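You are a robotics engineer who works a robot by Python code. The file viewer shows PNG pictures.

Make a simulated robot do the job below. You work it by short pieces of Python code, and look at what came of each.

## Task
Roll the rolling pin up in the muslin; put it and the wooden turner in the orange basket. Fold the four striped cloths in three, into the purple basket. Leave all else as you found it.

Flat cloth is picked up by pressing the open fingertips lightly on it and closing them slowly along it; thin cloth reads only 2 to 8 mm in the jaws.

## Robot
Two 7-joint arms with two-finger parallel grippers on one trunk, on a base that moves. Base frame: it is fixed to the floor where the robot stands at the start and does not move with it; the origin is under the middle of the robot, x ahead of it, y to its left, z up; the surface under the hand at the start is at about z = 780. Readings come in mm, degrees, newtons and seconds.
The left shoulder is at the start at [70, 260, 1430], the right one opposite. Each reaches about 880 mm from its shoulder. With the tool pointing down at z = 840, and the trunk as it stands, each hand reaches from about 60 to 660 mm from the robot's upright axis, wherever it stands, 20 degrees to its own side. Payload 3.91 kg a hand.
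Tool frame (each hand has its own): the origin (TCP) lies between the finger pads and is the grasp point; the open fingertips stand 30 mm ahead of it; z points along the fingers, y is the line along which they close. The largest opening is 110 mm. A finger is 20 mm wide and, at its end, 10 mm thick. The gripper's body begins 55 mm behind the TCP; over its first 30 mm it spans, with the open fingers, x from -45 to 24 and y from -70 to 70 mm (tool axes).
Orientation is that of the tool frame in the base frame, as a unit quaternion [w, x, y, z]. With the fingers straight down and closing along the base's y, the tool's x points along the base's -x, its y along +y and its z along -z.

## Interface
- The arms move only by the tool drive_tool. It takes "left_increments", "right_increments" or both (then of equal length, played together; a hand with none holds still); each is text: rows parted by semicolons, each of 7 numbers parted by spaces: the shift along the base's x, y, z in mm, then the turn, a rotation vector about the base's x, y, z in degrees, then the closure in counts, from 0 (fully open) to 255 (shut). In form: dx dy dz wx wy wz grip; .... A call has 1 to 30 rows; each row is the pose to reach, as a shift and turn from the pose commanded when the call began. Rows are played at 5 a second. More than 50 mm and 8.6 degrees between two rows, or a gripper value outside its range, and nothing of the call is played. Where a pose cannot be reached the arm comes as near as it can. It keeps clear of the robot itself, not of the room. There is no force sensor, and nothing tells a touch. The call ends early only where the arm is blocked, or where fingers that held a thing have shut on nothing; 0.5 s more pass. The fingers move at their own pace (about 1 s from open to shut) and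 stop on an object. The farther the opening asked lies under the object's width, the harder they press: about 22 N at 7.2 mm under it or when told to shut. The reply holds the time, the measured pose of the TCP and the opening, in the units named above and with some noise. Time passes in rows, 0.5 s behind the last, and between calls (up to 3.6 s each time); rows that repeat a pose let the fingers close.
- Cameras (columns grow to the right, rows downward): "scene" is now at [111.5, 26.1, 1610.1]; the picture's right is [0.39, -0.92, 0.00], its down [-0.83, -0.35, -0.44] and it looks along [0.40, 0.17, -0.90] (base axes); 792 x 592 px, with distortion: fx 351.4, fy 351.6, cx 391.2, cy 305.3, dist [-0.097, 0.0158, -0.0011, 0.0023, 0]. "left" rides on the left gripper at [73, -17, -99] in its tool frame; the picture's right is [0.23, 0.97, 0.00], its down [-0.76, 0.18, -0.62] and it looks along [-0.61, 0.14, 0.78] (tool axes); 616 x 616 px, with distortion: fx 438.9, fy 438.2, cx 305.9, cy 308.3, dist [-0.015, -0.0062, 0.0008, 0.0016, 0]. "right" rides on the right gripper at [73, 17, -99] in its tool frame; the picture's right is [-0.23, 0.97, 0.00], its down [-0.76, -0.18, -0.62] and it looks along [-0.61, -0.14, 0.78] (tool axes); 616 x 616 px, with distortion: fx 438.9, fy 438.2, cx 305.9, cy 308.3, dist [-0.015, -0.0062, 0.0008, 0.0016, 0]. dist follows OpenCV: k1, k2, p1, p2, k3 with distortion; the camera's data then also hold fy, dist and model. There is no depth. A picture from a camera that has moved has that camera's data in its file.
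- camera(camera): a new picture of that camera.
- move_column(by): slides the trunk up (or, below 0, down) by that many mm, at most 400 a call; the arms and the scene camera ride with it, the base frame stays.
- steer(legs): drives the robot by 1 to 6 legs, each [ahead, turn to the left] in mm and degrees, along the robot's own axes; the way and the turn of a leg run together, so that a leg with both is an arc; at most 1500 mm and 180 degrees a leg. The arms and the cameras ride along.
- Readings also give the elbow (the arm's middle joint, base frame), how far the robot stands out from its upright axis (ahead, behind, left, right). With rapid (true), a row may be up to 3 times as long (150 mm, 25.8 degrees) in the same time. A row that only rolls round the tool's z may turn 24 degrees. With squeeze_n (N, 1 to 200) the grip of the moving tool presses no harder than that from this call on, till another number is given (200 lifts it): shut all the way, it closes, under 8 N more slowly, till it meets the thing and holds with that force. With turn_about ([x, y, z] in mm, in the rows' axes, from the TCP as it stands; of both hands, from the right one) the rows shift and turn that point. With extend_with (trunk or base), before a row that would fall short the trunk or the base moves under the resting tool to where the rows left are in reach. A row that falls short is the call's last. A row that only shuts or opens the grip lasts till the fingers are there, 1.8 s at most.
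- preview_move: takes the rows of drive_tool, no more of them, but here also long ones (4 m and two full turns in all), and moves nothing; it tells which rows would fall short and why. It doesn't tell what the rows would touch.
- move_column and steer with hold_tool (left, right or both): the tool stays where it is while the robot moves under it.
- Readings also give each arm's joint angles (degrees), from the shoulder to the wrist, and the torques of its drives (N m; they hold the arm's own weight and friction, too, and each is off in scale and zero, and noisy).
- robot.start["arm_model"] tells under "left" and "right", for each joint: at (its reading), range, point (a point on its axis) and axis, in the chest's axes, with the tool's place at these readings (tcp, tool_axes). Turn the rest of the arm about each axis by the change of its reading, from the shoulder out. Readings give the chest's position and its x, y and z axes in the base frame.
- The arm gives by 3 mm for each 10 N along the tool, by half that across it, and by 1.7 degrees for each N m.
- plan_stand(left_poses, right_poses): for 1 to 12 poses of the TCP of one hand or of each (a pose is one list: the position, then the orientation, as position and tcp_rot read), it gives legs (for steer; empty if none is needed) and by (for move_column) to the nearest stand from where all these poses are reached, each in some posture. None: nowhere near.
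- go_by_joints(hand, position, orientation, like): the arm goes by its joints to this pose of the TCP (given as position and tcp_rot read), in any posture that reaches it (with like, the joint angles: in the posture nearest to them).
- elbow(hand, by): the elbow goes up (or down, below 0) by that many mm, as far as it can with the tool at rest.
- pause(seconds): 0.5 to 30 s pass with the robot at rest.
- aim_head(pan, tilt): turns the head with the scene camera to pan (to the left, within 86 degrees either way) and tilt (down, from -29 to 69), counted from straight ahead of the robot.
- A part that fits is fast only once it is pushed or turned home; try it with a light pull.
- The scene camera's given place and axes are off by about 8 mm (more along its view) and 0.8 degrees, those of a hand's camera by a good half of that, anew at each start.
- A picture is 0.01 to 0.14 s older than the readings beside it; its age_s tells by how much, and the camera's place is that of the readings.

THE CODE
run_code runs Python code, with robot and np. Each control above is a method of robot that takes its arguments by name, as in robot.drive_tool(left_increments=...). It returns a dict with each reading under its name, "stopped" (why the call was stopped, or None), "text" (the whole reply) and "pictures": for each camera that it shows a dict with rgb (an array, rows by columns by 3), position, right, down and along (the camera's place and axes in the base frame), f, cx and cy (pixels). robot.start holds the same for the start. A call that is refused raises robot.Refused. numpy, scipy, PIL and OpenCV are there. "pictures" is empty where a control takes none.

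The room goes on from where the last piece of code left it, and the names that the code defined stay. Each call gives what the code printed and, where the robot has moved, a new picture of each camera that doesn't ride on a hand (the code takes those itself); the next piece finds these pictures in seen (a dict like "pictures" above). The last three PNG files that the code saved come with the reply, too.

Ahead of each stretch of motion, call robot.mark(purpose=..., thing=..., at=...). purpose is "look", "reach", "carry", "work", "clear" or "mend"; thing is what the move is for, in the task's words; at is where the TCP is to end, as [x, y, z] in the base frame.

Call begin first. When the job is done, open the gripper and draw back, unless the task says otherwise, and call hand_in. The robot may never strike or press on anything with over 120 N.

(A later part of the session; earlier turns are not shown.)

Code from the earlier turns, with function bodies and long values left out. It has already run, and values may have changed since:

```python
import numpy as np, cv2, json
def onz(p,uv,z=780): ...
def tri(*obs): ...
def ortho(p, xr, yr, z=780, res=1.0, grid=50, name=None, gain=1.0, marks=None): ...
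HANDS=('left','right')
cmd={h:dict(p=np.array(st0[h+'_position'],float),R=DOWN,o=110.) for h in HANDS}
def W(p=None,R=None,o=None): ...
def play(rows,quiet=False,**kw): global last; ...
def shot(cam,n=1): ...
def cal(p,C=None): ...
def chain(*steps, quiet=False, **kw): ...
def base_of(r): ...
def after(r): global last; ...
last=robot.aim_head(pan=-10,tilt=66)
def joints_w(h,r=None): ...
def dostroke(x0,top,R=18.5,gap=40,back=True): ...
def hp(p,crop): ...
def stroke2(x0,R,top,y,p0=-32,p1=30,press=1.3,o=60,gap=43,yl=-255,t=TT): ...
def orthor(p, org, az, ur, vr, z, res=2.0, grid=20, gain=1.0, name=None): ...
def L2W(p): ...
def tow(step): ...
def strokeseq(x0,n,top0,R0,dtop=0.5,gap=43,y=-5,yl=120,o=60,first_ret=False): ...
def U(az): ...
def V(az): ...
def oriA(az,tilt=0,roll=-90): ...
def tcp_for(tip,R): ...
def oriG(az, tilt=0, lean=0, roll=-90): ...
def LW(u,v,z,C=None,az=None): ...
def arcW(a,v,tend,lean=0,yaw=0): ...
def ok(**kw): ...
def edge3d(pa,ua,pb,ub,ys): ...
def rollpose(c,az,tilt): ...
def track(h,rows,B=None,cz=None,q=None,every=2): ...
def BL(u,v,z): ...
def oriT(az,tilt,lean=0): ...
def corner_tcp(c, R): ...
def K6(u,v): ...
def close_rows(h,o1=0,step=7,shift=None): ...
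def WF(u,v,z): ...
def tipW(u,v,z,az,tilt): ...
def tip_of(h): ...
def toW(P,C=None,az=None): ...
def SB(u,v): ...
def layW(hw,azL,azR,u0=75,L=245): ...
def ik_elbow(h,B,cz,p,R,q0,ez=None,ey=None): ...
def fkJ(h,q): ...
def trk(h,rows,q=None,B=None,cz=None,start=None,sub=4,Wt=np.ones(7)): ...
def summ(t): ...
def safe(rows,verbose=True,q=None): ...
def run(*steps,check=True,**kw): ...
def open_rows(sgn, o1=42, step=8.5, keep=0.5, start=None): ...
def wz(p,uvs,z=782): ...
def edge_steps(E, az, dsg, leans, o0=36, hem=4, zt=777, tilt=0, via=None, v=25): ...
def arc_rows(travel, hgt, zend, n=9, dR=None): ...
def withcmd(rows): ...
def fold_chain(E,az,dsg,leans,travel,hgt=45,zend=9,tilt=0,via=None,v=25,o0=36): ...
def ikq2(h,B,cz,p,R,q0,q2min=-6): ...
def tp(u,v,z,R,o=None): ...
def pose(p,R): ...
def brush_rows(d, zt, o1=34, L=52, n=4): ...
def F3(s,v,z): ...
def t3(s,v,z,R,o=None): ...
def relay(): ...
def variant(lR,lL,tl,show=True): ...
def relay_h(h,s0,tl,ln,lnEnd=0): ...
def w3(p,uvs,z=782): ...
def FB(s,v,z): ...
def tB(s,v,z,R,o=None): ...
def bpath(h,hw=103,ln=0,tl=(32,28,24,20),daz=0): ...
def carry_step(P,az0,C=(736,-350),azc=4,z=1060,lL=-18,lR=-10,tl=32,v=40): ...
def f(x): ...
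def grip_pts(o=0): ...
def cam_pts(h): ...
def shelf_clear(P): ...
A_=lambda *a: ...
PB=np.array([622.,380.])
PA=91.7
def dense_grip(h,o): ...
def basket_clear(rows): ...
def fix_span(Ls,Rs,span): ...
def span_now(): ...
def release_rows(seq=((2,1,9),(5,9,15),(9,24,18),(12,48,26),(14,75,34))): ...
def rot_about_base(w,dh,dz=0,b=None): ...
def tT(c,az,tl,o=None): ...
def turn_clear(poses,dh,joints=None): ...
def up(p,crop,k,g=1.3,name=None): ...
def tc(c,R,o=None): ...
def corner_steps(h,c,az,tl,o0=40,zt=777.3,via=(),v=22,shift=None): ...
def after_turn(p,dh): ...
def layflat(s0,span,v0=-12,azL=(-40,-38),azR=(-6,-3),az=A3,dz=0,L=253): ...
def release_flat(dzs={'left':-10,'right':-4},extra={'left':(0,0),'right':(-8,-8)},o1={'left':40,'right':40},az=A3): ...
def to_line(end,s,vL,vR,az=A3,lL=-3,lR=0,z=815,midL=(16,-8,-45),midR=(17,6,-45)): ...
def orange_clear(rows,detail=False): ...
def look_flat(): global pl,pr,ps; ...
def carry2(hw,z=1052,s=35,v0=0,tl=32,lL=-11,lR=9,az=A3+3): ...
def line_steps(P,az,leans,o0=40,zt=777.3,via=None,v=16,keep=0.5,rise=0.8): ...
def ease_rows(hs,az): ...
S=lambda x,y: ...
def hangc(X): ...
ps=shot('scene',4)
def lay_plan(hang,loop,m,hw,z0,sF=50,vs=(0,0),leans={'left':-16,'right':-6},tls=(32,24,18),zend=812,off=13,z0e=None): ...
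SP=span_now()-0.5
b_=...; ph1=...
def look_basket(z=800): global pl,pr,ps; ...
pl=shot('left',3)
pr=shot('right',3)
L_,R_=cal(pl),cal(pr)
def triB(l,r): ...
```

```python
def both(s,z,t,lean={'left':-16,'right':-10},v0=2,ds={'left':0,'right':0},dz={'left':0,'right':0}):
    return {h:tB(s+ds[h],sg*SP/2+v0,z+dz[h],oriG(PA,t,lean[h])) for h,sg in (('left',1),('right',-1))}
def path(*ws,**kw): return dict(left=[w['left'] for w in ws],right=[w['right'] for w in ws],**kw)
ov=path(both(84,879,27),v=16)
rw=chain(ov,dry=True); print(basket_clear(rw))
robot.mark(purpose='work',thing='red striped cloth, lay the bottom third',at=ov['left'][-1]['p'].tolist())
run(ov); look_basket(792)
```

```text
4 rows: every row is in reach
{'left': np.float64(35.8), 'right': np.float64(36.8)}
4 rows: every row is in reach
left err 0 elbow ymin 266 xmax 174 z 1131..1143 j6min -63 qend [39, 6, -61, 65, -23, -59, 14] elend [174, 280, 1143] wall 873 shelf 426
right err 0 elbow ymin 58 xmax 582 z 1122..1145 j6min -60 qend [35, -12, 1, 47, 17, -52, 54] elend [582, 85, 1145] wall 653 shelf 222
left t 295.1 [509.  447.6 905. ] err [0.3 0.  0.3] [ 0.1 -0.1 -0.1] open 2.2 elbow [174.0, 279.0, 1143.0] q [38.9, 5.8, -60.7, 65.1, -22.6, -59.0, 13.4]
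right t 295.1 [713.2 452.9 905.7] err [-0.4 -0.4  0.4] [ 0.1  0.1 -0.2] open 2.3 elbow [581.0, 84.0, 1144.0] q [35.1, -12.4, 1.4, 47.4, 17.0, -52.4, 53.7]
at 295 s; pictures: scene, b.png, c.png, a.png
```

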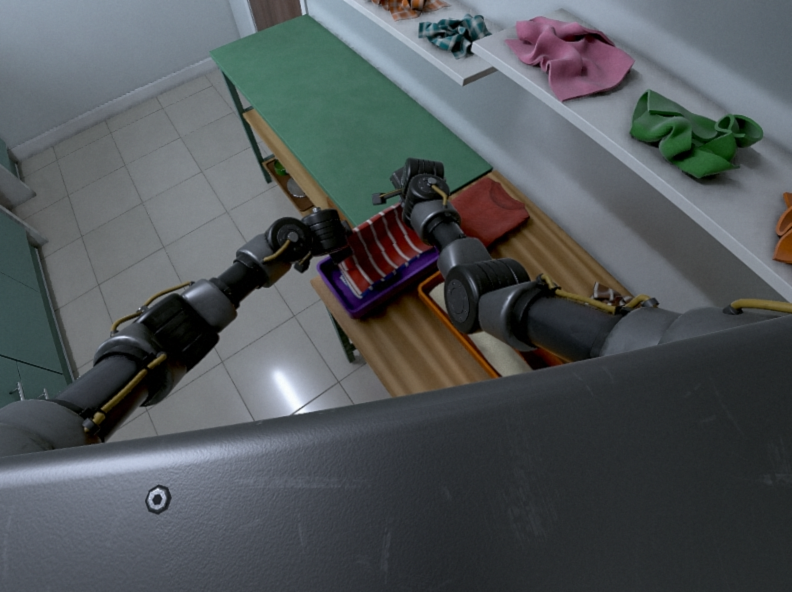

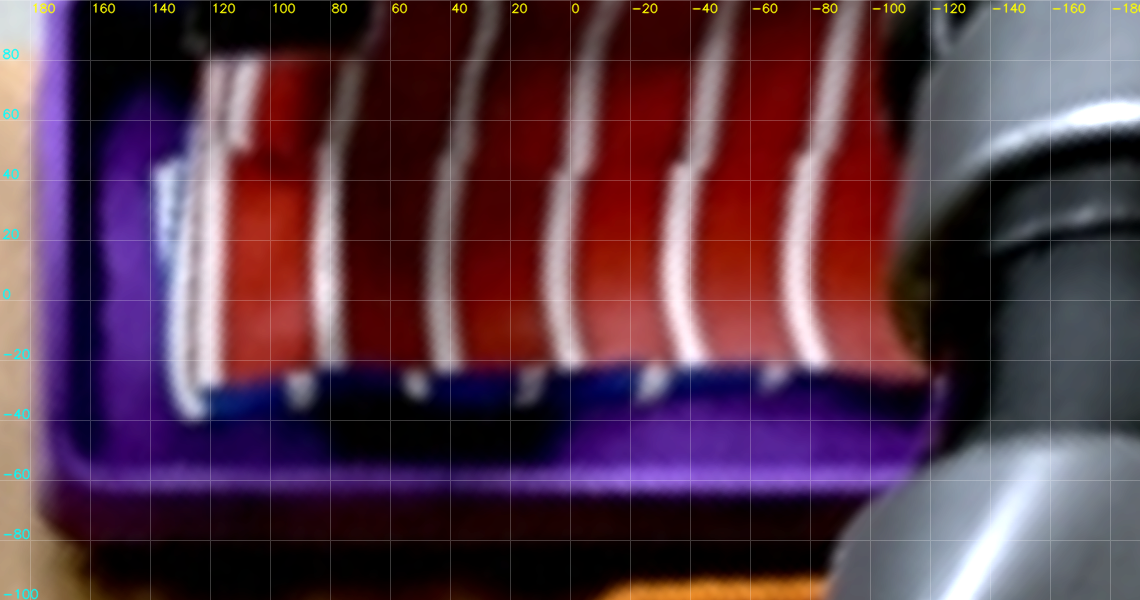

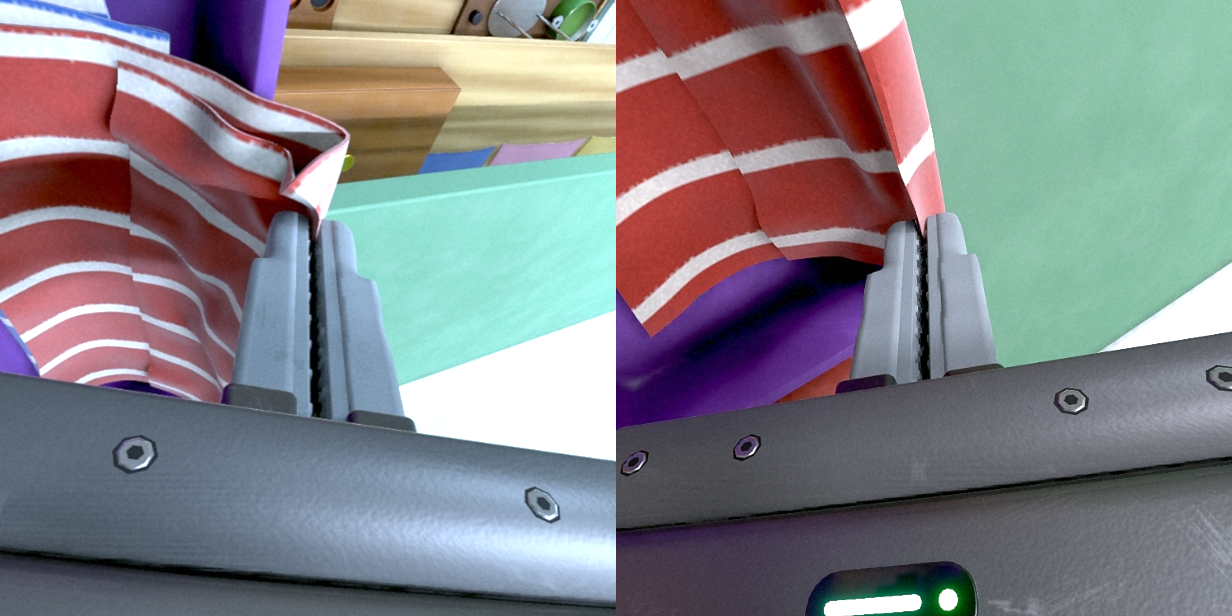

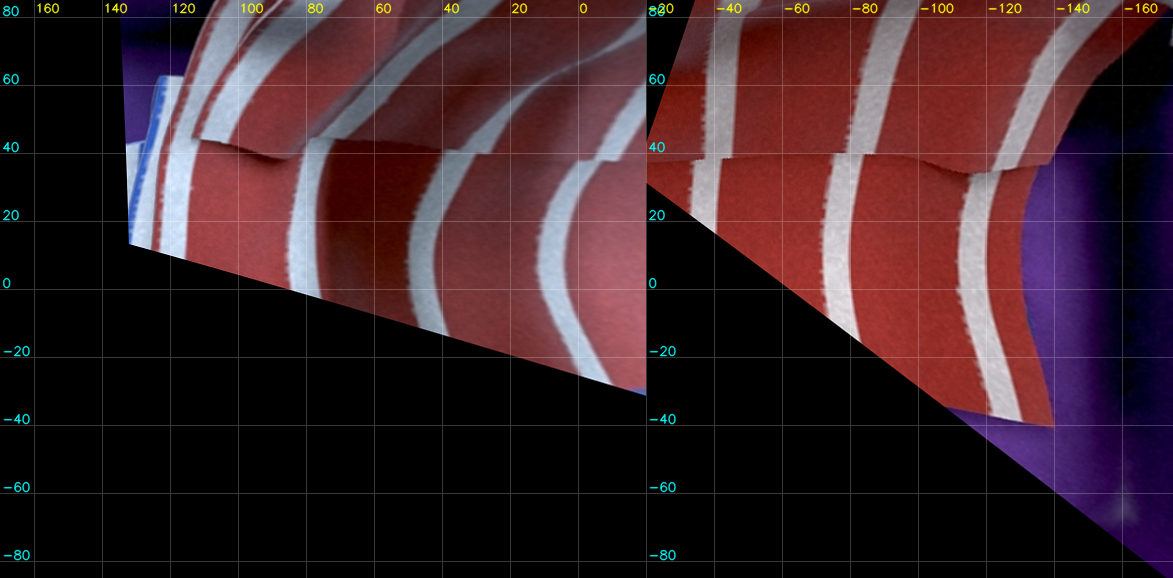

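```python
ph2=path(both(58,891,26),both(36,884,24),both(18,870,22),both(-14,840,19),both(-40,812,16),v=18)
rw=chain(ph2,dry=True); print(basket_clear(rw))
robot.mark(purpose='work',thing='red striped cloth, second fold',at=ph2['left'][-1]['p'].tolist())
run(ph2); look_basket(800)
```

```text
10 rows: every row is in reach
{'left': np.float64(13.5), 'right': np.float64(13.9)}
10 rows: every row is in reach
left err 0 elbow ymin 222 xmax 174 z 1104..1141 j6min -65 qend [29, 2, -61, 66, -23, -59, 17] elend [174, 222, 1104] wall 829 shelf 424
right err 0 elbow ymin 6 xmax 579 z 1090..1139 j6min -64 qend [21, -8, -3, 62, 23, -63, 49] elend [573, 6, 1090] wall 600 shelf 217
left t 297.8 [512.5 328.8 839.7] err [ 0.3  0.  -0. ] [-0.2 -0.1 -0.2] open 2.2 elbow [173.0, 223.0, 1106.0] q [29.4, 2.4, -61.0, 66.3, -24.1, -59.0, 17.8]
right t 297.8 [717.2 334.6 840.4] err [ 0.1 -0.1  0. ] [ 0.   0.  -0.1] open 2.3 elbow [571.0, 6.0, 1091.0] q [21.0, -8.4, -2.9, 61.6, 23.1, -62.5, 48.0]
at 298 s; pictures: scene, b.png, c.png, a.png
```

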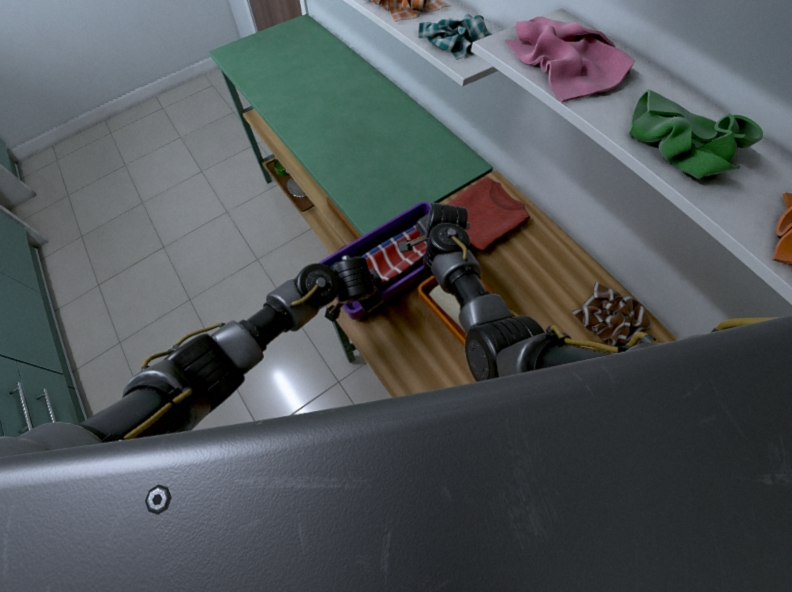

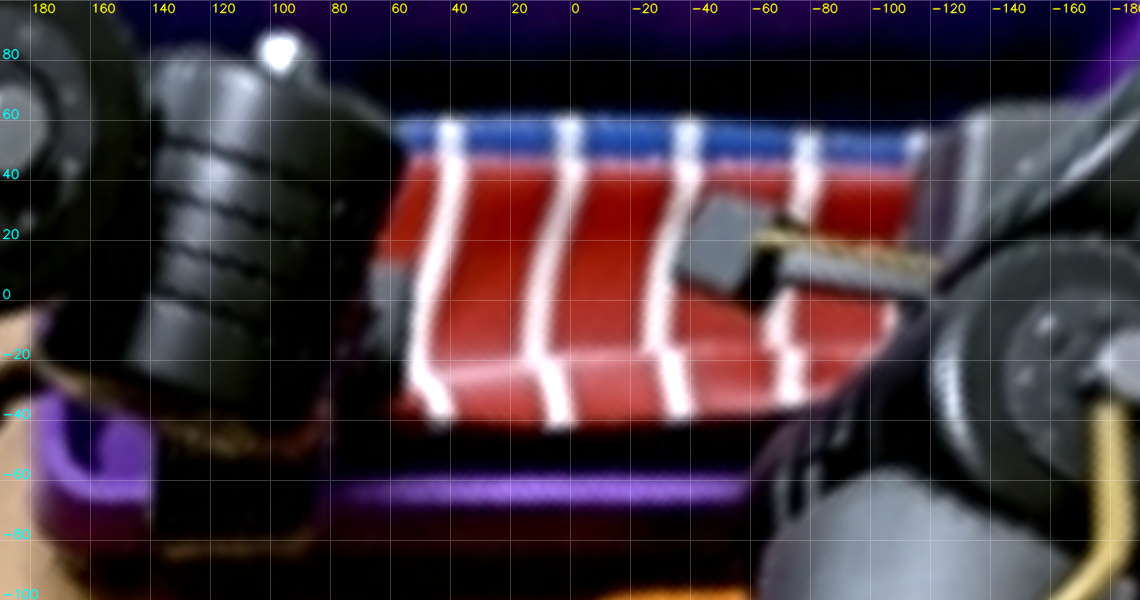

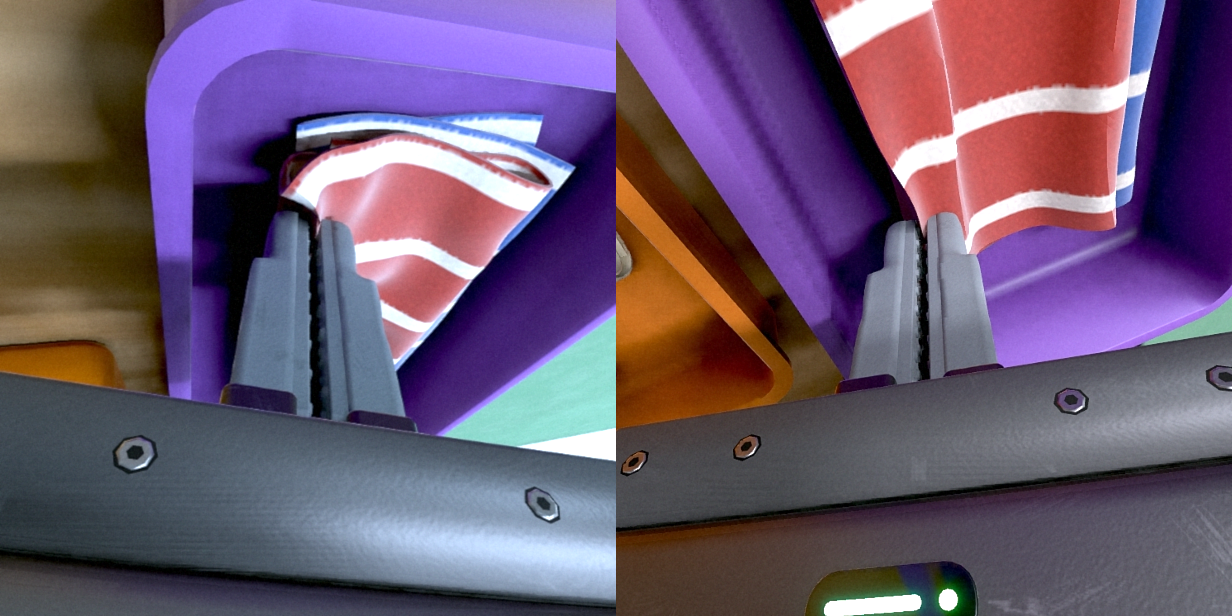

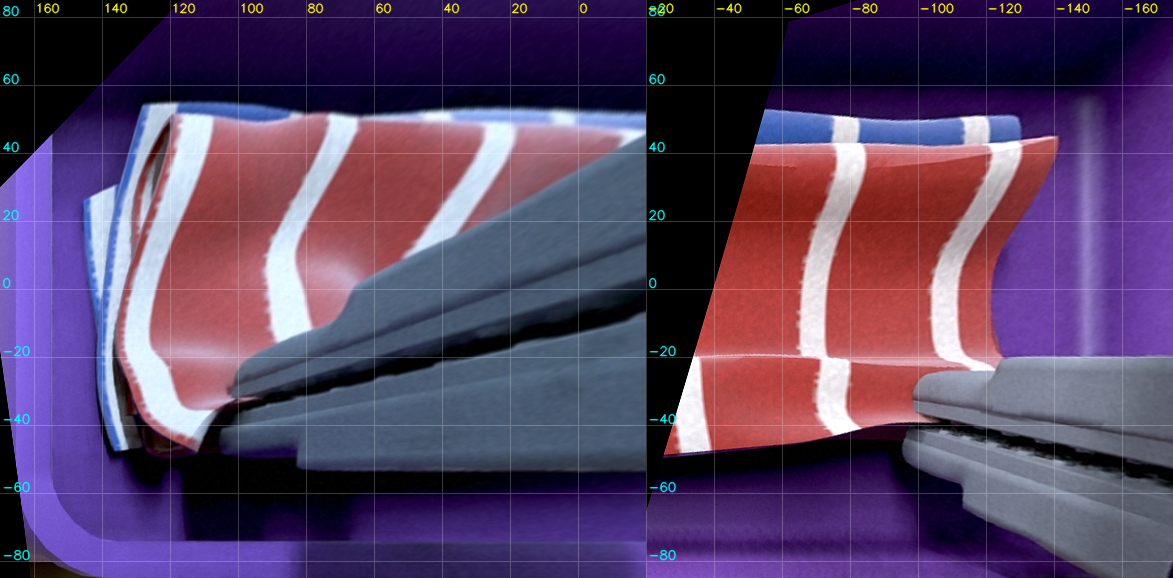

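```python
rr=release_rows(((3,0,8),(7,7,14),(11,22,18),(13,46,26),(14,72,34))); print(basket_clear(rr))
rr={h:[rr[h][0]]+rr[h] for h in HANDS}
robot.mark(purpose='clear',thing='red striped cloth',at=rr['left'][-1]['p'].tolist())
run(('rows',rr)); look_basket(803)
```

```text
{'left': np.float64(3.1), 'right': np.float64(3.7)}
6 rows: every row is in reach
left err 0 elbow ymin 207 xmax 173 z 1095..1105 j6min -74 qend [25, 2, -50, 82, -36, -74, 20] elend [168, 207, 1095] wall 814 shelf 420
right err 0 elbow ymin -17 xmax 588 z 1081..1089 j6min -79 qend [18, -4, -12, 79, 32, -79, 46] elend [588, -17, 1081] wall 577 shelf 211
left t 299.5 [512.  315.2 911.6] err [-0.7  0.4 -0.1] [-0.2 -0.1 -0.1] open 34.1 elbow [167.0, 206.0, 1095.0] q [25.3, 1.7, -49.0, 81.6, -36.6, -74.1, 20.2]
right t 299.5 [717.2 319.6 912. ] err [-0.4 -1.1 -0.4] [ 0.3  0.  -0. ] open 33.7 elbow [589.0, -21.0, 1080.0] q [18.1, -3.6, -12.4, 79.8, 30.4, -78.7, 47.8]
at 300 s; pictures: scene, b.png, c.png, a.png
```

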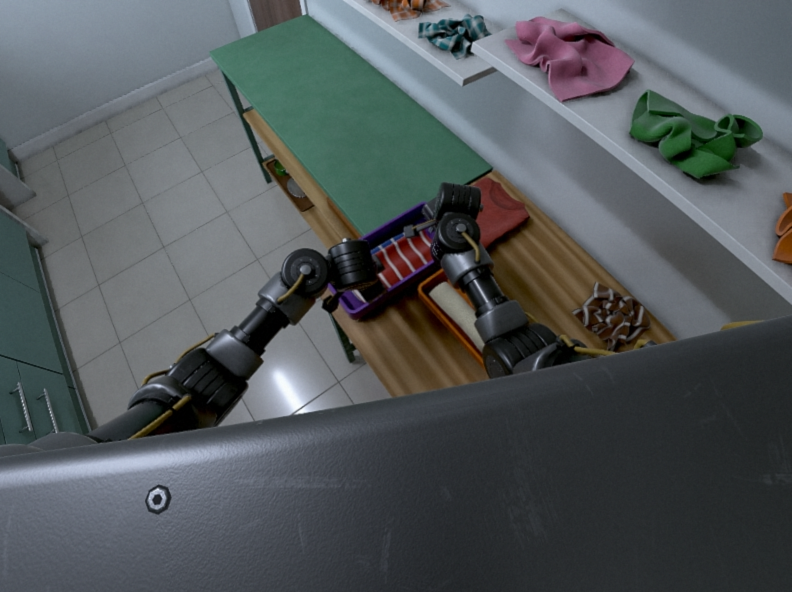

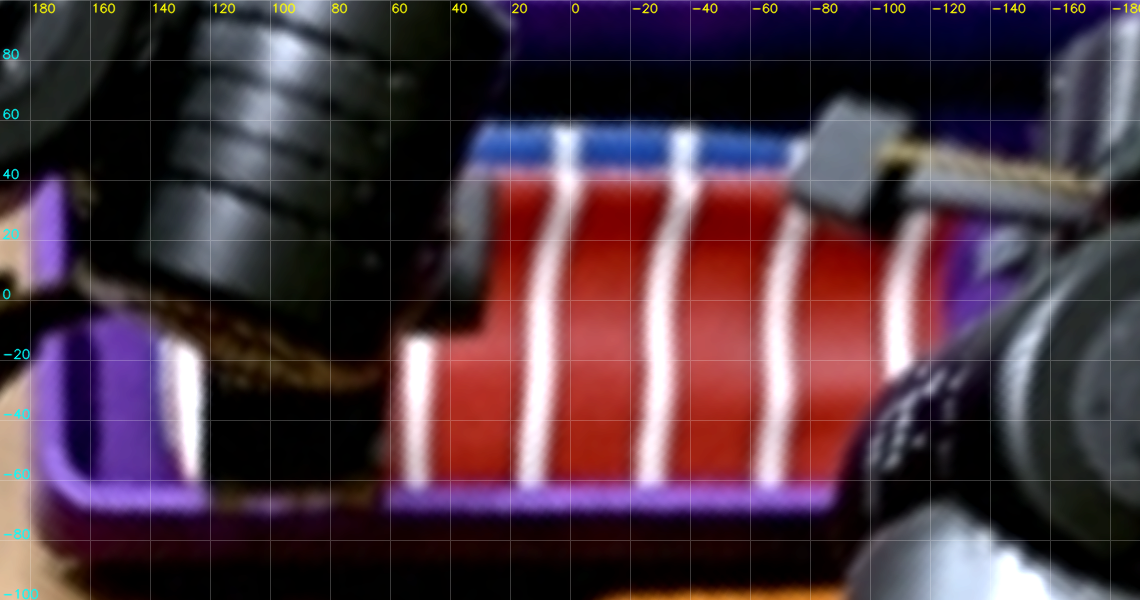

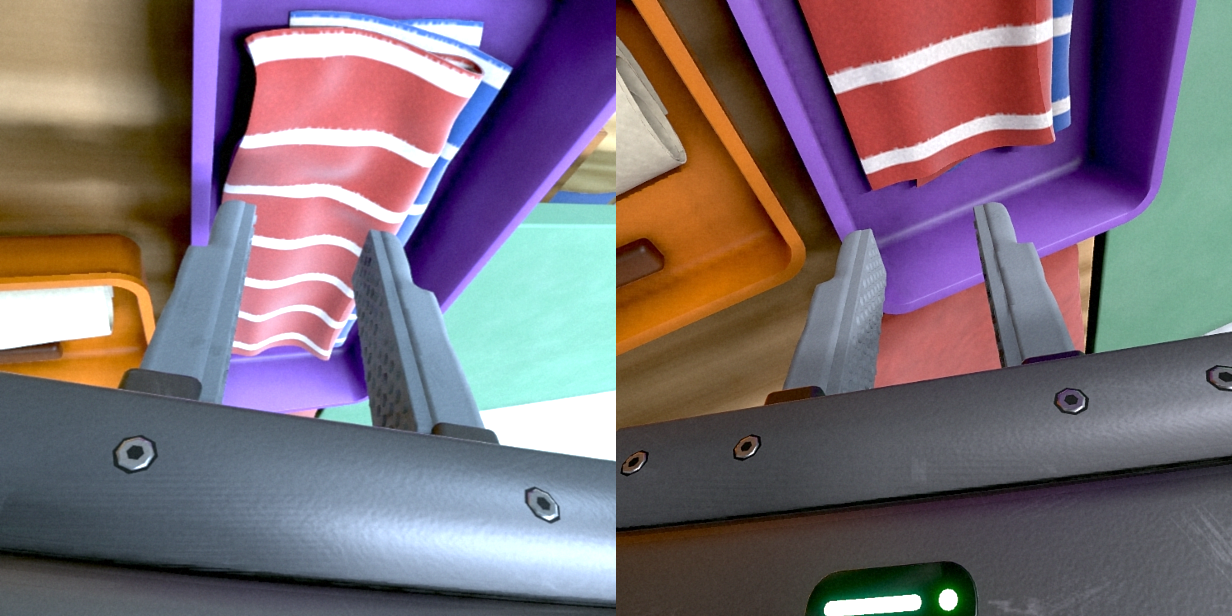

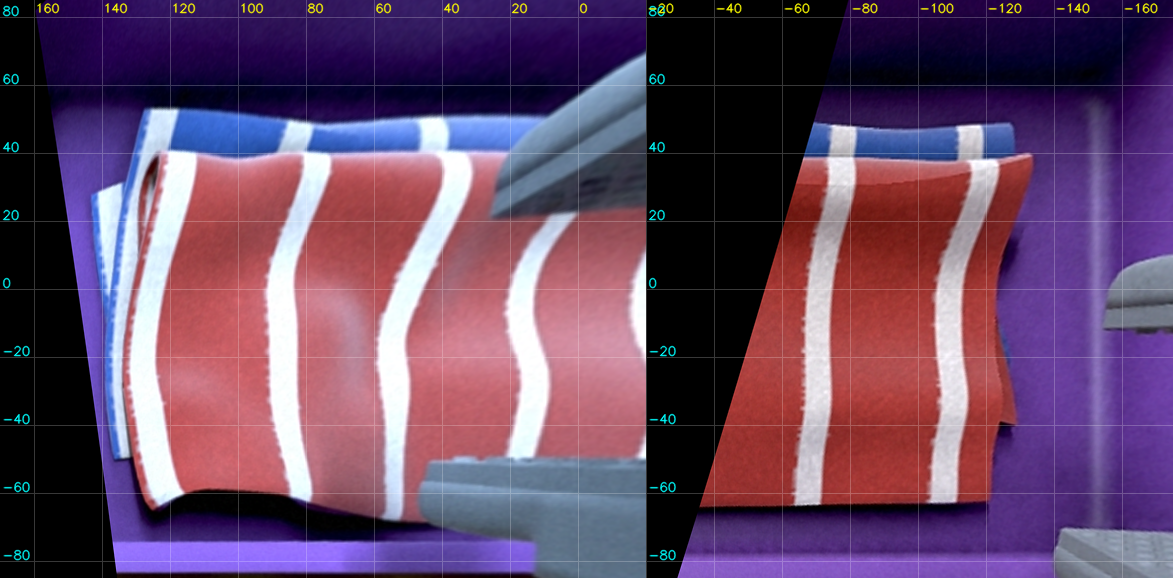

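```python
ortho(cal(ps),(860,1120),(-200,60),790,3,20,'a.png',1.8)
HD=4; dh=HD-base_of(last)[0][2]
hovB={'left':tT((872,22,838),-12,25,40),'right':tT((858,-150,838),17,25,40)}
pre={h:rot_about_base(hovB[h],-dh,95) for h in HANDS}
print(dh,{h:pre[h]['p'].round() for h in HANDS},turn_clear(pre,dh),orange_clear({h:[hovB[h]] for h in HANDS}))
mv=dict(left=[pre['left']],right=[pre['right']],v=40,wv=8.3)
rw=chain(mv,dry=True); safe(rw); print(basket_clear(rw))
```

```text
-61.91359386028968 {'left': array([434., 455., 964.]), 'right': array([580., 361., 964.])} 67 {'left': 73.6, 'right': 55.7}
11 rows: every row is in reach
left err 0 elbow ymin 193 xmax 165 z 1086..1094 j6min -79 qend [22, 0, -16, 85, -32, -79, 33] elend [159, 194, 1088] wall 800 shelf 423
right err 0 elbow ymin -33 xmax 596 z 1075..1079 j6min -82 qend [18, -2, -28, 89, 0, -82, 16] elend [589, -23, 1079] wall 561 shelf 216
{'left': np.float64(40.2), 'right': np.float64(40.9)}
at 300 s; pictures: scene, a.png
```

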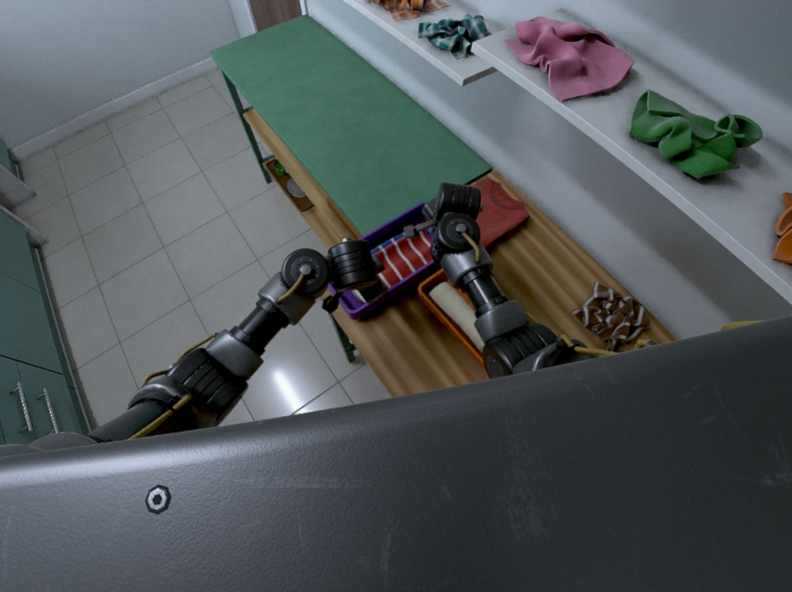

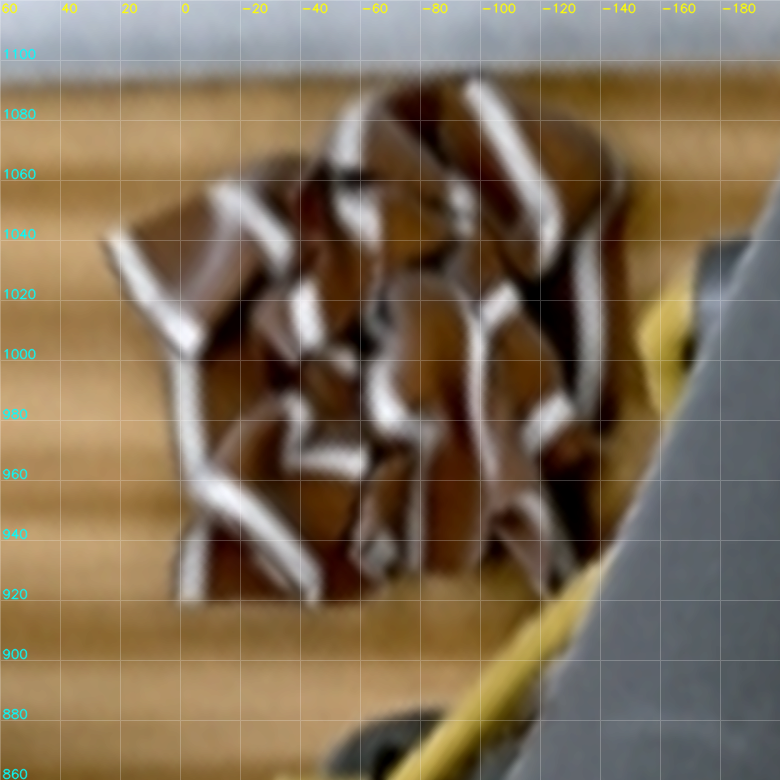

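```python
hovB={'left':tT((862,22,838),-12,25,40),'right':tT((850,-152,838),17,25,40)}
pre={h:rot_about_base(hovB[h],-dh,95) for h in HANDS}; mv=dict(left=[pre['left']],right=[pre['right']],v=40,wv=8.3)
robot.mark(purpose='reach',thing='brown striped cloth',at=hovB['left']['p'].tolist())
run(mv)
after(robot.steer(legs=[[0,dh]]))
oc=orange_clear({h:[dict(p=cmd[h]['p']-[0,0,95],R=cmd[h]['R'],o=40)] for h in HANDS}); print(oc,[tip_of(h).round() for h in HANDS])
assert min(tip_of(h)[2] for h in HANDS)>925 and min(oc.values())>25
after(robot.move_column(by=-95))
ps=shot('scene',3); pl=shot('left',4); pr=shot('right',4)
up(pl,(0,80,460,370),2.8,1.4,'a.png'); up(pr,(180,80,616,370),2.9,1.7,'b.png');
```

```text
11 rows: every row is in reach
left err 0 elbow ymin 186 xmax 165 z 1083..1094 j6min -80 qend [20, 0, -16, 88, -32, -80, 33] elend [156, 186, 1084] wall 793 shelf 423
right err 0 elbow ymin -37 xmax 596 z 1074..1079 j6min -83 qend [17, -2, -29, 91, 1, -83, 16] elend [590, -30, 1076] wall 557 shelf 216
left t 302.3 [429.7 445.5 964.3] err [ 0.7 -0.4 -0.1] [-0.2 -0.2 -0.2] open 40.0 elbow [158.0, 184.0, 1083.0] q [19.8, -0.7, -15.4, 87.6, -31.5, -80.5, 31.9]
right t 302.3 [578.5 352.3 964.2] err [ 0.  -0.3 -0.2] [0.1 0.2 0.2] open 39.6 elbow [588.0, -31.0, 1075.0] q [16.8, -1.9, -28.2, 91.3, 1.0, -82.8, 14.8]
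None base [ 291.2 -123.1    3.4] 1428.8 [292.3, -124.7, 3.1] out [600.0, 280.0, 320.0, 320.0]
left t 305.6 [860.   17.7 963.9] err [0. 0. 0.] [0. 0. 0.] open 40.0 elbow [502.0, 137.0, 1083.0] q [19.8, -0.6, -15.4, 87.5, -31.5, -80.4, 31.9]
right t 305.6 [ 845.7 -158.2  964.1] err [0. 0. 0.] [0. 0. 0.] open 39.6 elbow [512.0, -345.0, 1076.0] q [17.1, -1.6, -28.8, 91.2, 1.2, -83.1, 15.1]
{'left': 68.2, 'right': 47.4} [array([863.,  17., 932.]), array([ 849., -157.,  933.])]
None base [ 290.5 -123.7    3.5] 1334.0 [292.3, -124.7, 3.2] out [600.0, 280.0, 320.0, 320.0]
left t 307.3 [859.8  17.1 869.9] err [0. 0. 0.] [0. 0. 0.] open 40.0 elbow [502.0, 137.0, 988.0] q [19.8, -0.7, -15.4, 87.5, -31.4, -80.5, 31.8]
right t 307.3 [ 845.2 -158.2  870. ] err [0. 0. 0.] [0. 0. 0.] open 39.6 elbow [512.0, -345.0, 981.0] q [17.1, -1.6, -28.8, 91.3, 1.2, -83.2, 15.2]
at 307 s; pictures: scene, a.png, b.png
```

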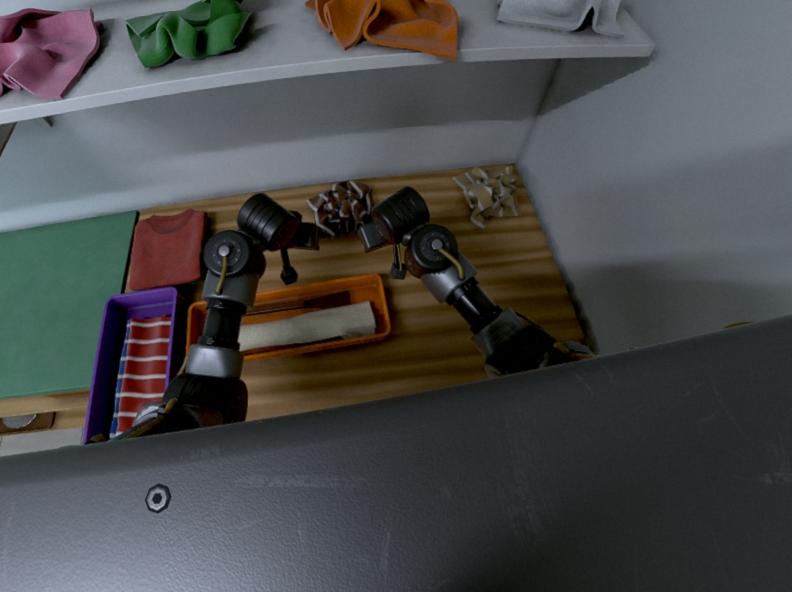

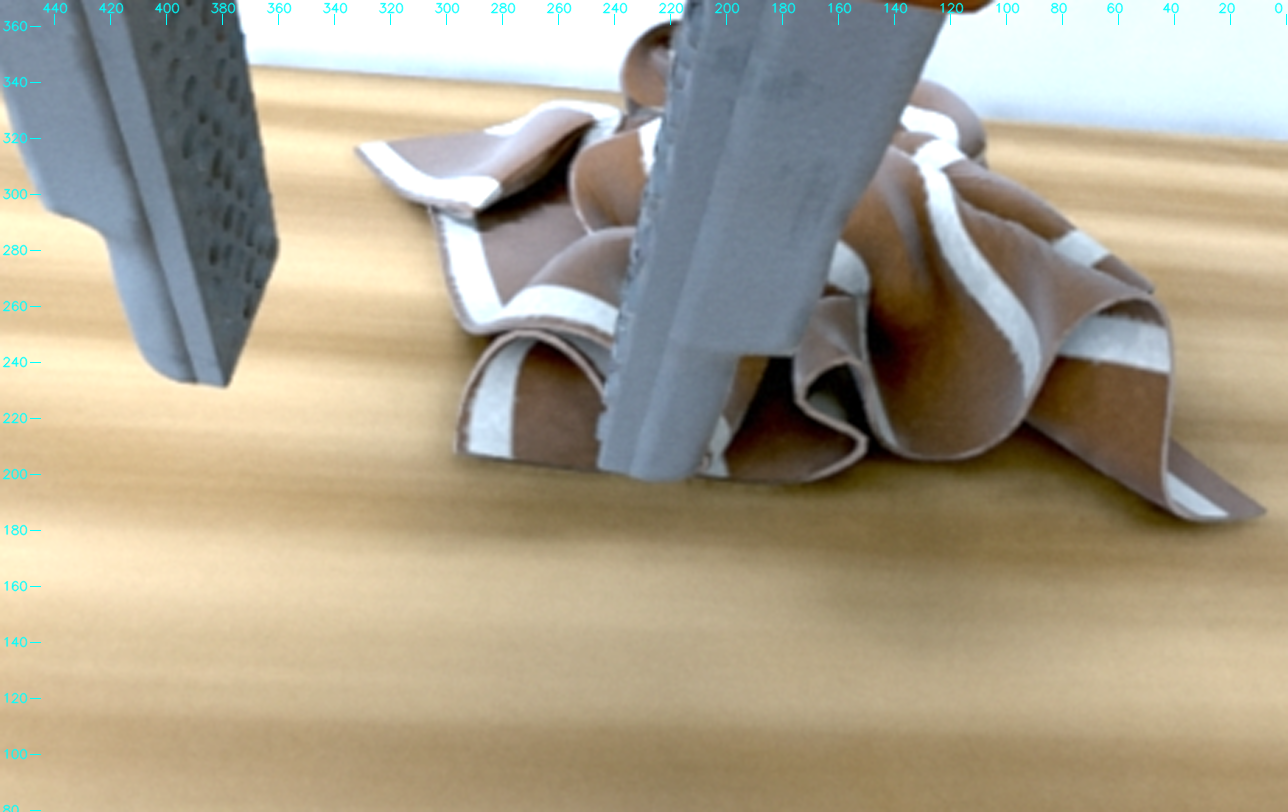

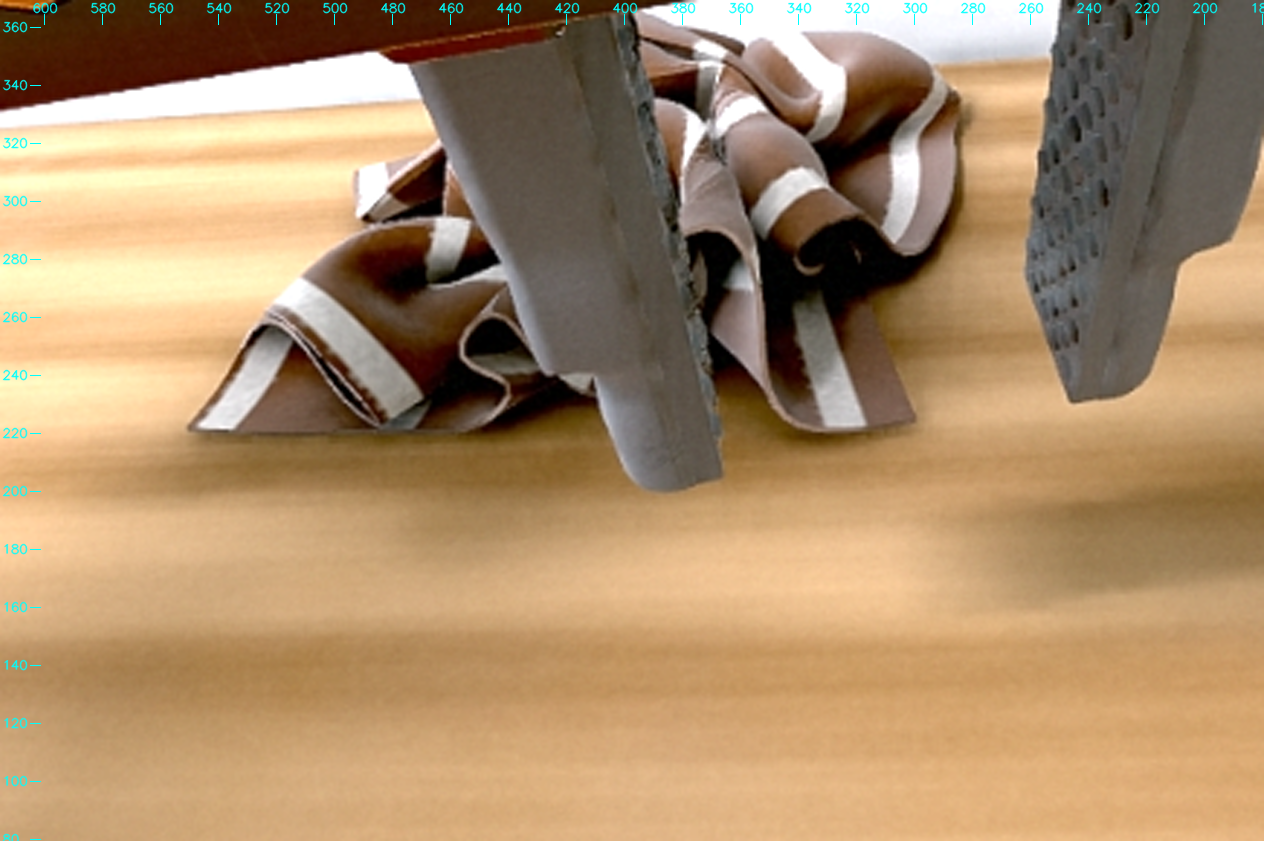

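```python
L_,R_,S_=cal(pl),cal(pr),cal(ps)
for nm,l,r in (('NR',(7,187),(300,224)),('s1 edge',(27,184),(325,222)),('wall base',(42,191),(350,235)),('wall s2',(41,246),(355,276)),('top',(52,264),(370,290)),('NL',(297,208),(550,222)),('fold top',(270,251),(521,261))): print(nm,tri((L_,A_(*l)),(R_,A_(*r))))
for uv in ((93,221),(120,206),(140,209)): print(uv,onz(L_,A_(*uv),781).round(),onz(L_,A_(*uv),790).round())
ortho(R_,(890,990),(-170,20),781,5,10,'a.png',1.6);
```

```text
NR (array([ 926.3, -148.2,  781.2]), [0.4, 0.4])
s1 edge (array([ 923. , -134.7,  782.1]), [0.2, 0.2])
wall base (array([ 920.9, -122.2,  790.4]), [2.1, 2.1])
wall s2 (array([ 932.3, -120.6,  812.1]), [0.2, 0.2])
top (array([ 934.7, -113.1,  820.1]), [0.5, 0.5])
NL (array([929. ,   2.6, 781.1]), [0.0, 0.0])
fold top (array([947.8, -10.6, 795.6]), [0.4, 0.4])
(93, 221) [[ 952. -113.  781.]] [[ 939. -105.  790.]]
(120, 206) [[937. -92. 781.]] [[926. -84. 790.]]
(140, 209) [[938. -81. 781.]] [[927. -74. 790.]]
at 307 s; pictures: a.png
```

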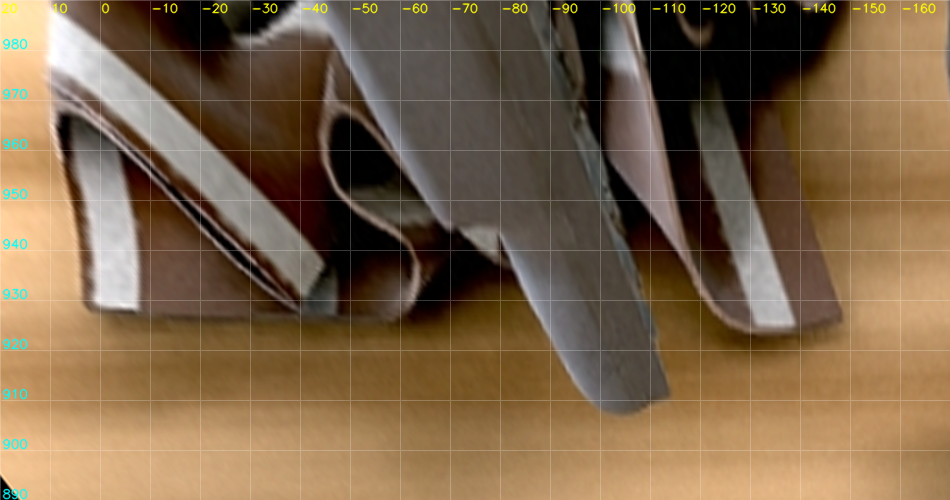

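```python
RR=oriT(20,25); c=np.array([926.,-125,777.8]); p=corner_tcp(c,RR); ax=RR.apply([0,0,1])
appR=dict(right=[W(p-ax*40-U(20)*6,RR,25),W(p,RR,25)],v=20,segrows=[3,2.5])
cl=('rows',{'right':[dict(p=p+V(20)*11*i/4+[0,0,1.0*i/4],R=RR,o=25*(1-i/4)) for i in range(1,5)]})
rw=chain(appR,cl,('wait',2),dry=True); print(orange_clear(rw))
robot.mark(purpose='reach',thing='brown striped cloth, right corner',at=p.tolist())
run(appR)
pr0=shot('right',2)
try: run(cl,('wait',2))
except RuntimeError as e: print(e)
pl=shot('left',2); pr=shot('right',2); up(pr0,(180,100,520,370),3,1.8,'a.png'); up(pr,(180,100,520,370),3,1.8,'b.png'); up(pl,(0,100,340,370),3,1.4,'c.png');
```

```text
13 rows: every row is in reach
{'right': 26.8}
7 rows: every row is in reach
right err 0 elbow ymin -340 xmax 576 z 984..1021 j6min -82 qend [29, -8, -24, 59, -2, -64, 12] elend [576, -301, 1021] wall 257 shelf 184
right t 309.1 [ 923.3 -125.6  812. ] err [0.7 0.6 2.8] [-0.3 -0.1  0.1] open 24.7 elbow [578.0, -300.0, 1022.0] q [29.0, -8.1, -24.5, 59.1, -1.8, -64.2, 11.6]
6 rows: every row is in reach
right err 0 elbow ymin -299 xmax 576 z 1022..1022 j6min -64 qend [29, -9, -26, 59, -1, -64, 12] elend [575, -296, 1022] wall 295 shelf 224
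right t 310.4 [ 920.7 -116.3  812.1] err [ 1.9 -0.4  1.9] [-0.3 -0.3 -0. ] open 7.7 elbow [577.0, -296.0, 1023.0] q [29.1, -8.7, -26.0, 58.8, -0.5, -64.0, 12.0]
at 310 s; pictures: scene, a.png, b.png, c.png
```

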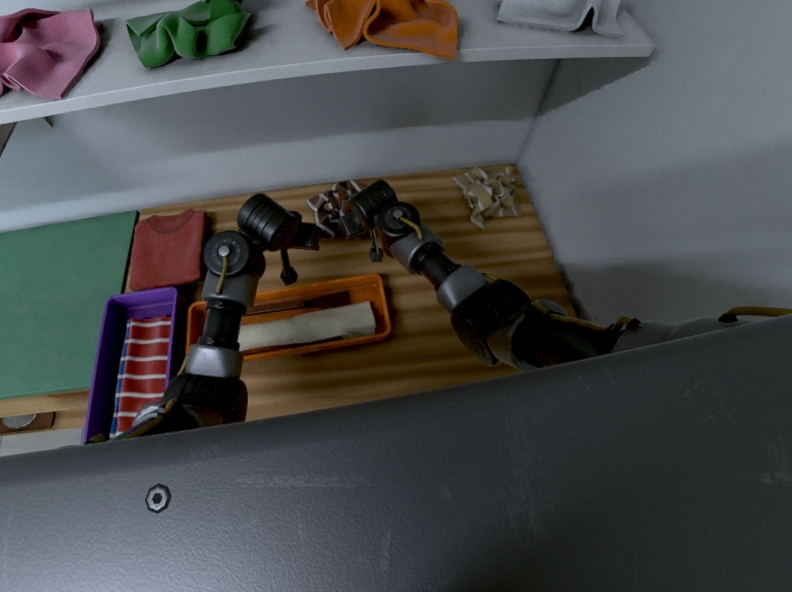

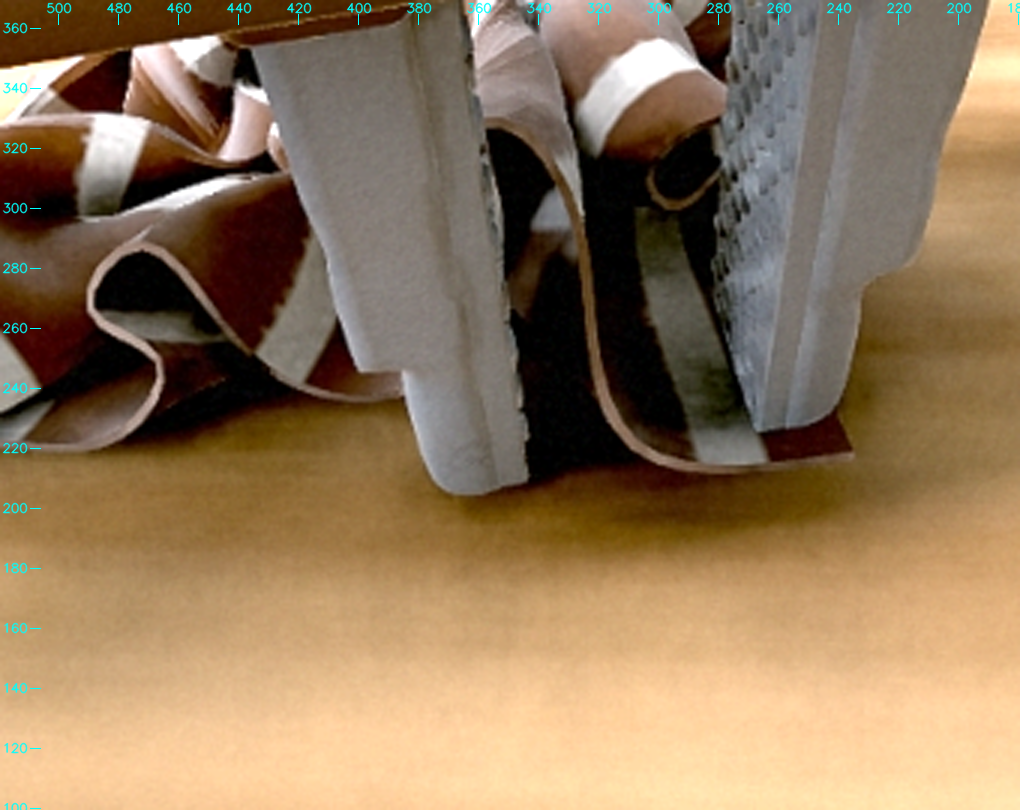

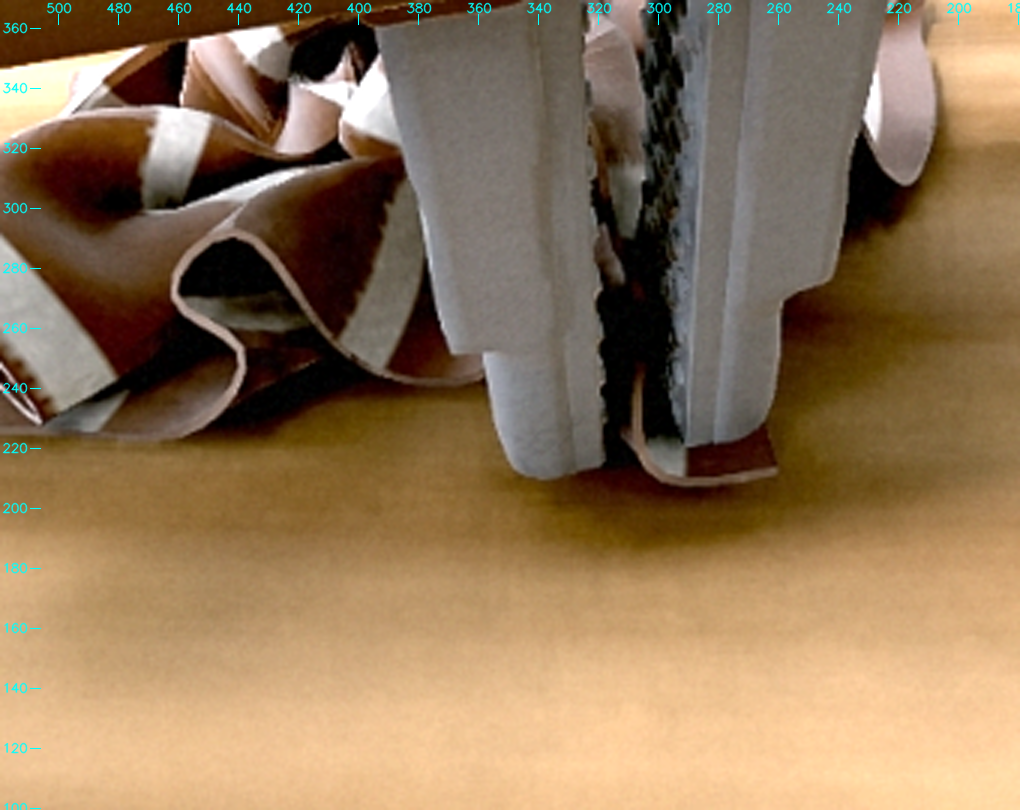

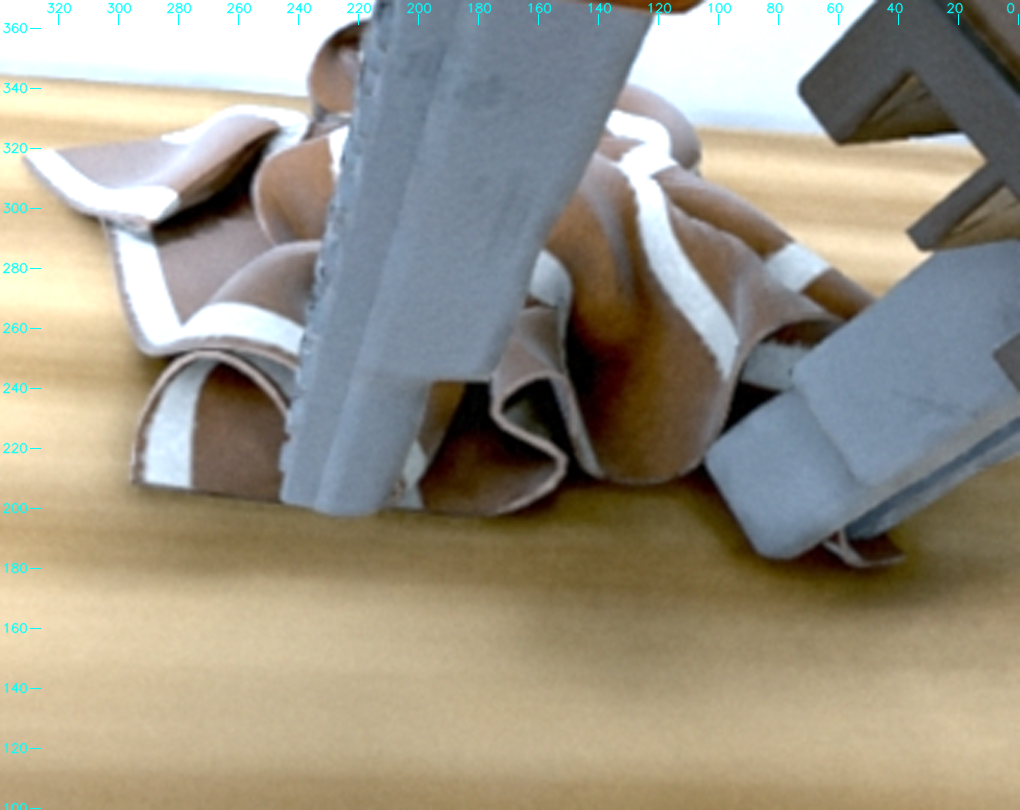

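```python
try: r=play({'right':[dict(p=cmd['right']['p']+[0,0,z],R=RR,o=0) for z in (3,4.5)]})
except RuntimeError as e: print(e); r=last
assert r['right_opening']>0.8
dr=dict(right=[tc((905,-145,806),RR),tc((878,-212,812),oriT(16,25))],v=25)
robot.mark(purpose='work',thing='brown striped cloth, open its near edge',at=dr['right'][-1]['p'].tolist())
run(dr)
ps=shot('scene',3); pl=shot('left',3); pr=shot('right',2); up(pl,(0,0,460,370),2.4,1.4,'a.png'); up(pr,(180,60,616,370),2.6,1.7,'b.png')
ortho(cal(ps),(760,1120),(-270,90),782,2.5,20,'c.png',1.8);
```

```text
right t 311.1 [ 919.6 -116.1  812.9] err [ 0.8 -0.2 -1.8] [-0.2  0.2  0. ] open 7.7 elbow [576.0, -296.0, 1022.0] q [28.9, -8.7, -25.8, 59.3, -0.7, -64.7, 12.0]
6 rows: every row is in reach
right err 0 elbow ymin -354 xmax 567 z 977..1014 j6min -77 qend [15, -1, -17, 87, -5, -77, 10] elend [502, -354, 977] wall 243 shelf 205
right t 312.8 [ 866.2 -215.7  838.5] err [ 0.4 -0.2 -0.7] [-0.1  0.   0.2] open 7.5 elbow [502.0, -353.0, 977.0] q [15.1, -1.4, -17.0, 87.3, -4.9, -77.2, 9.8]
at 313 s; pictures: scene, a.png, b.png, c.png
```

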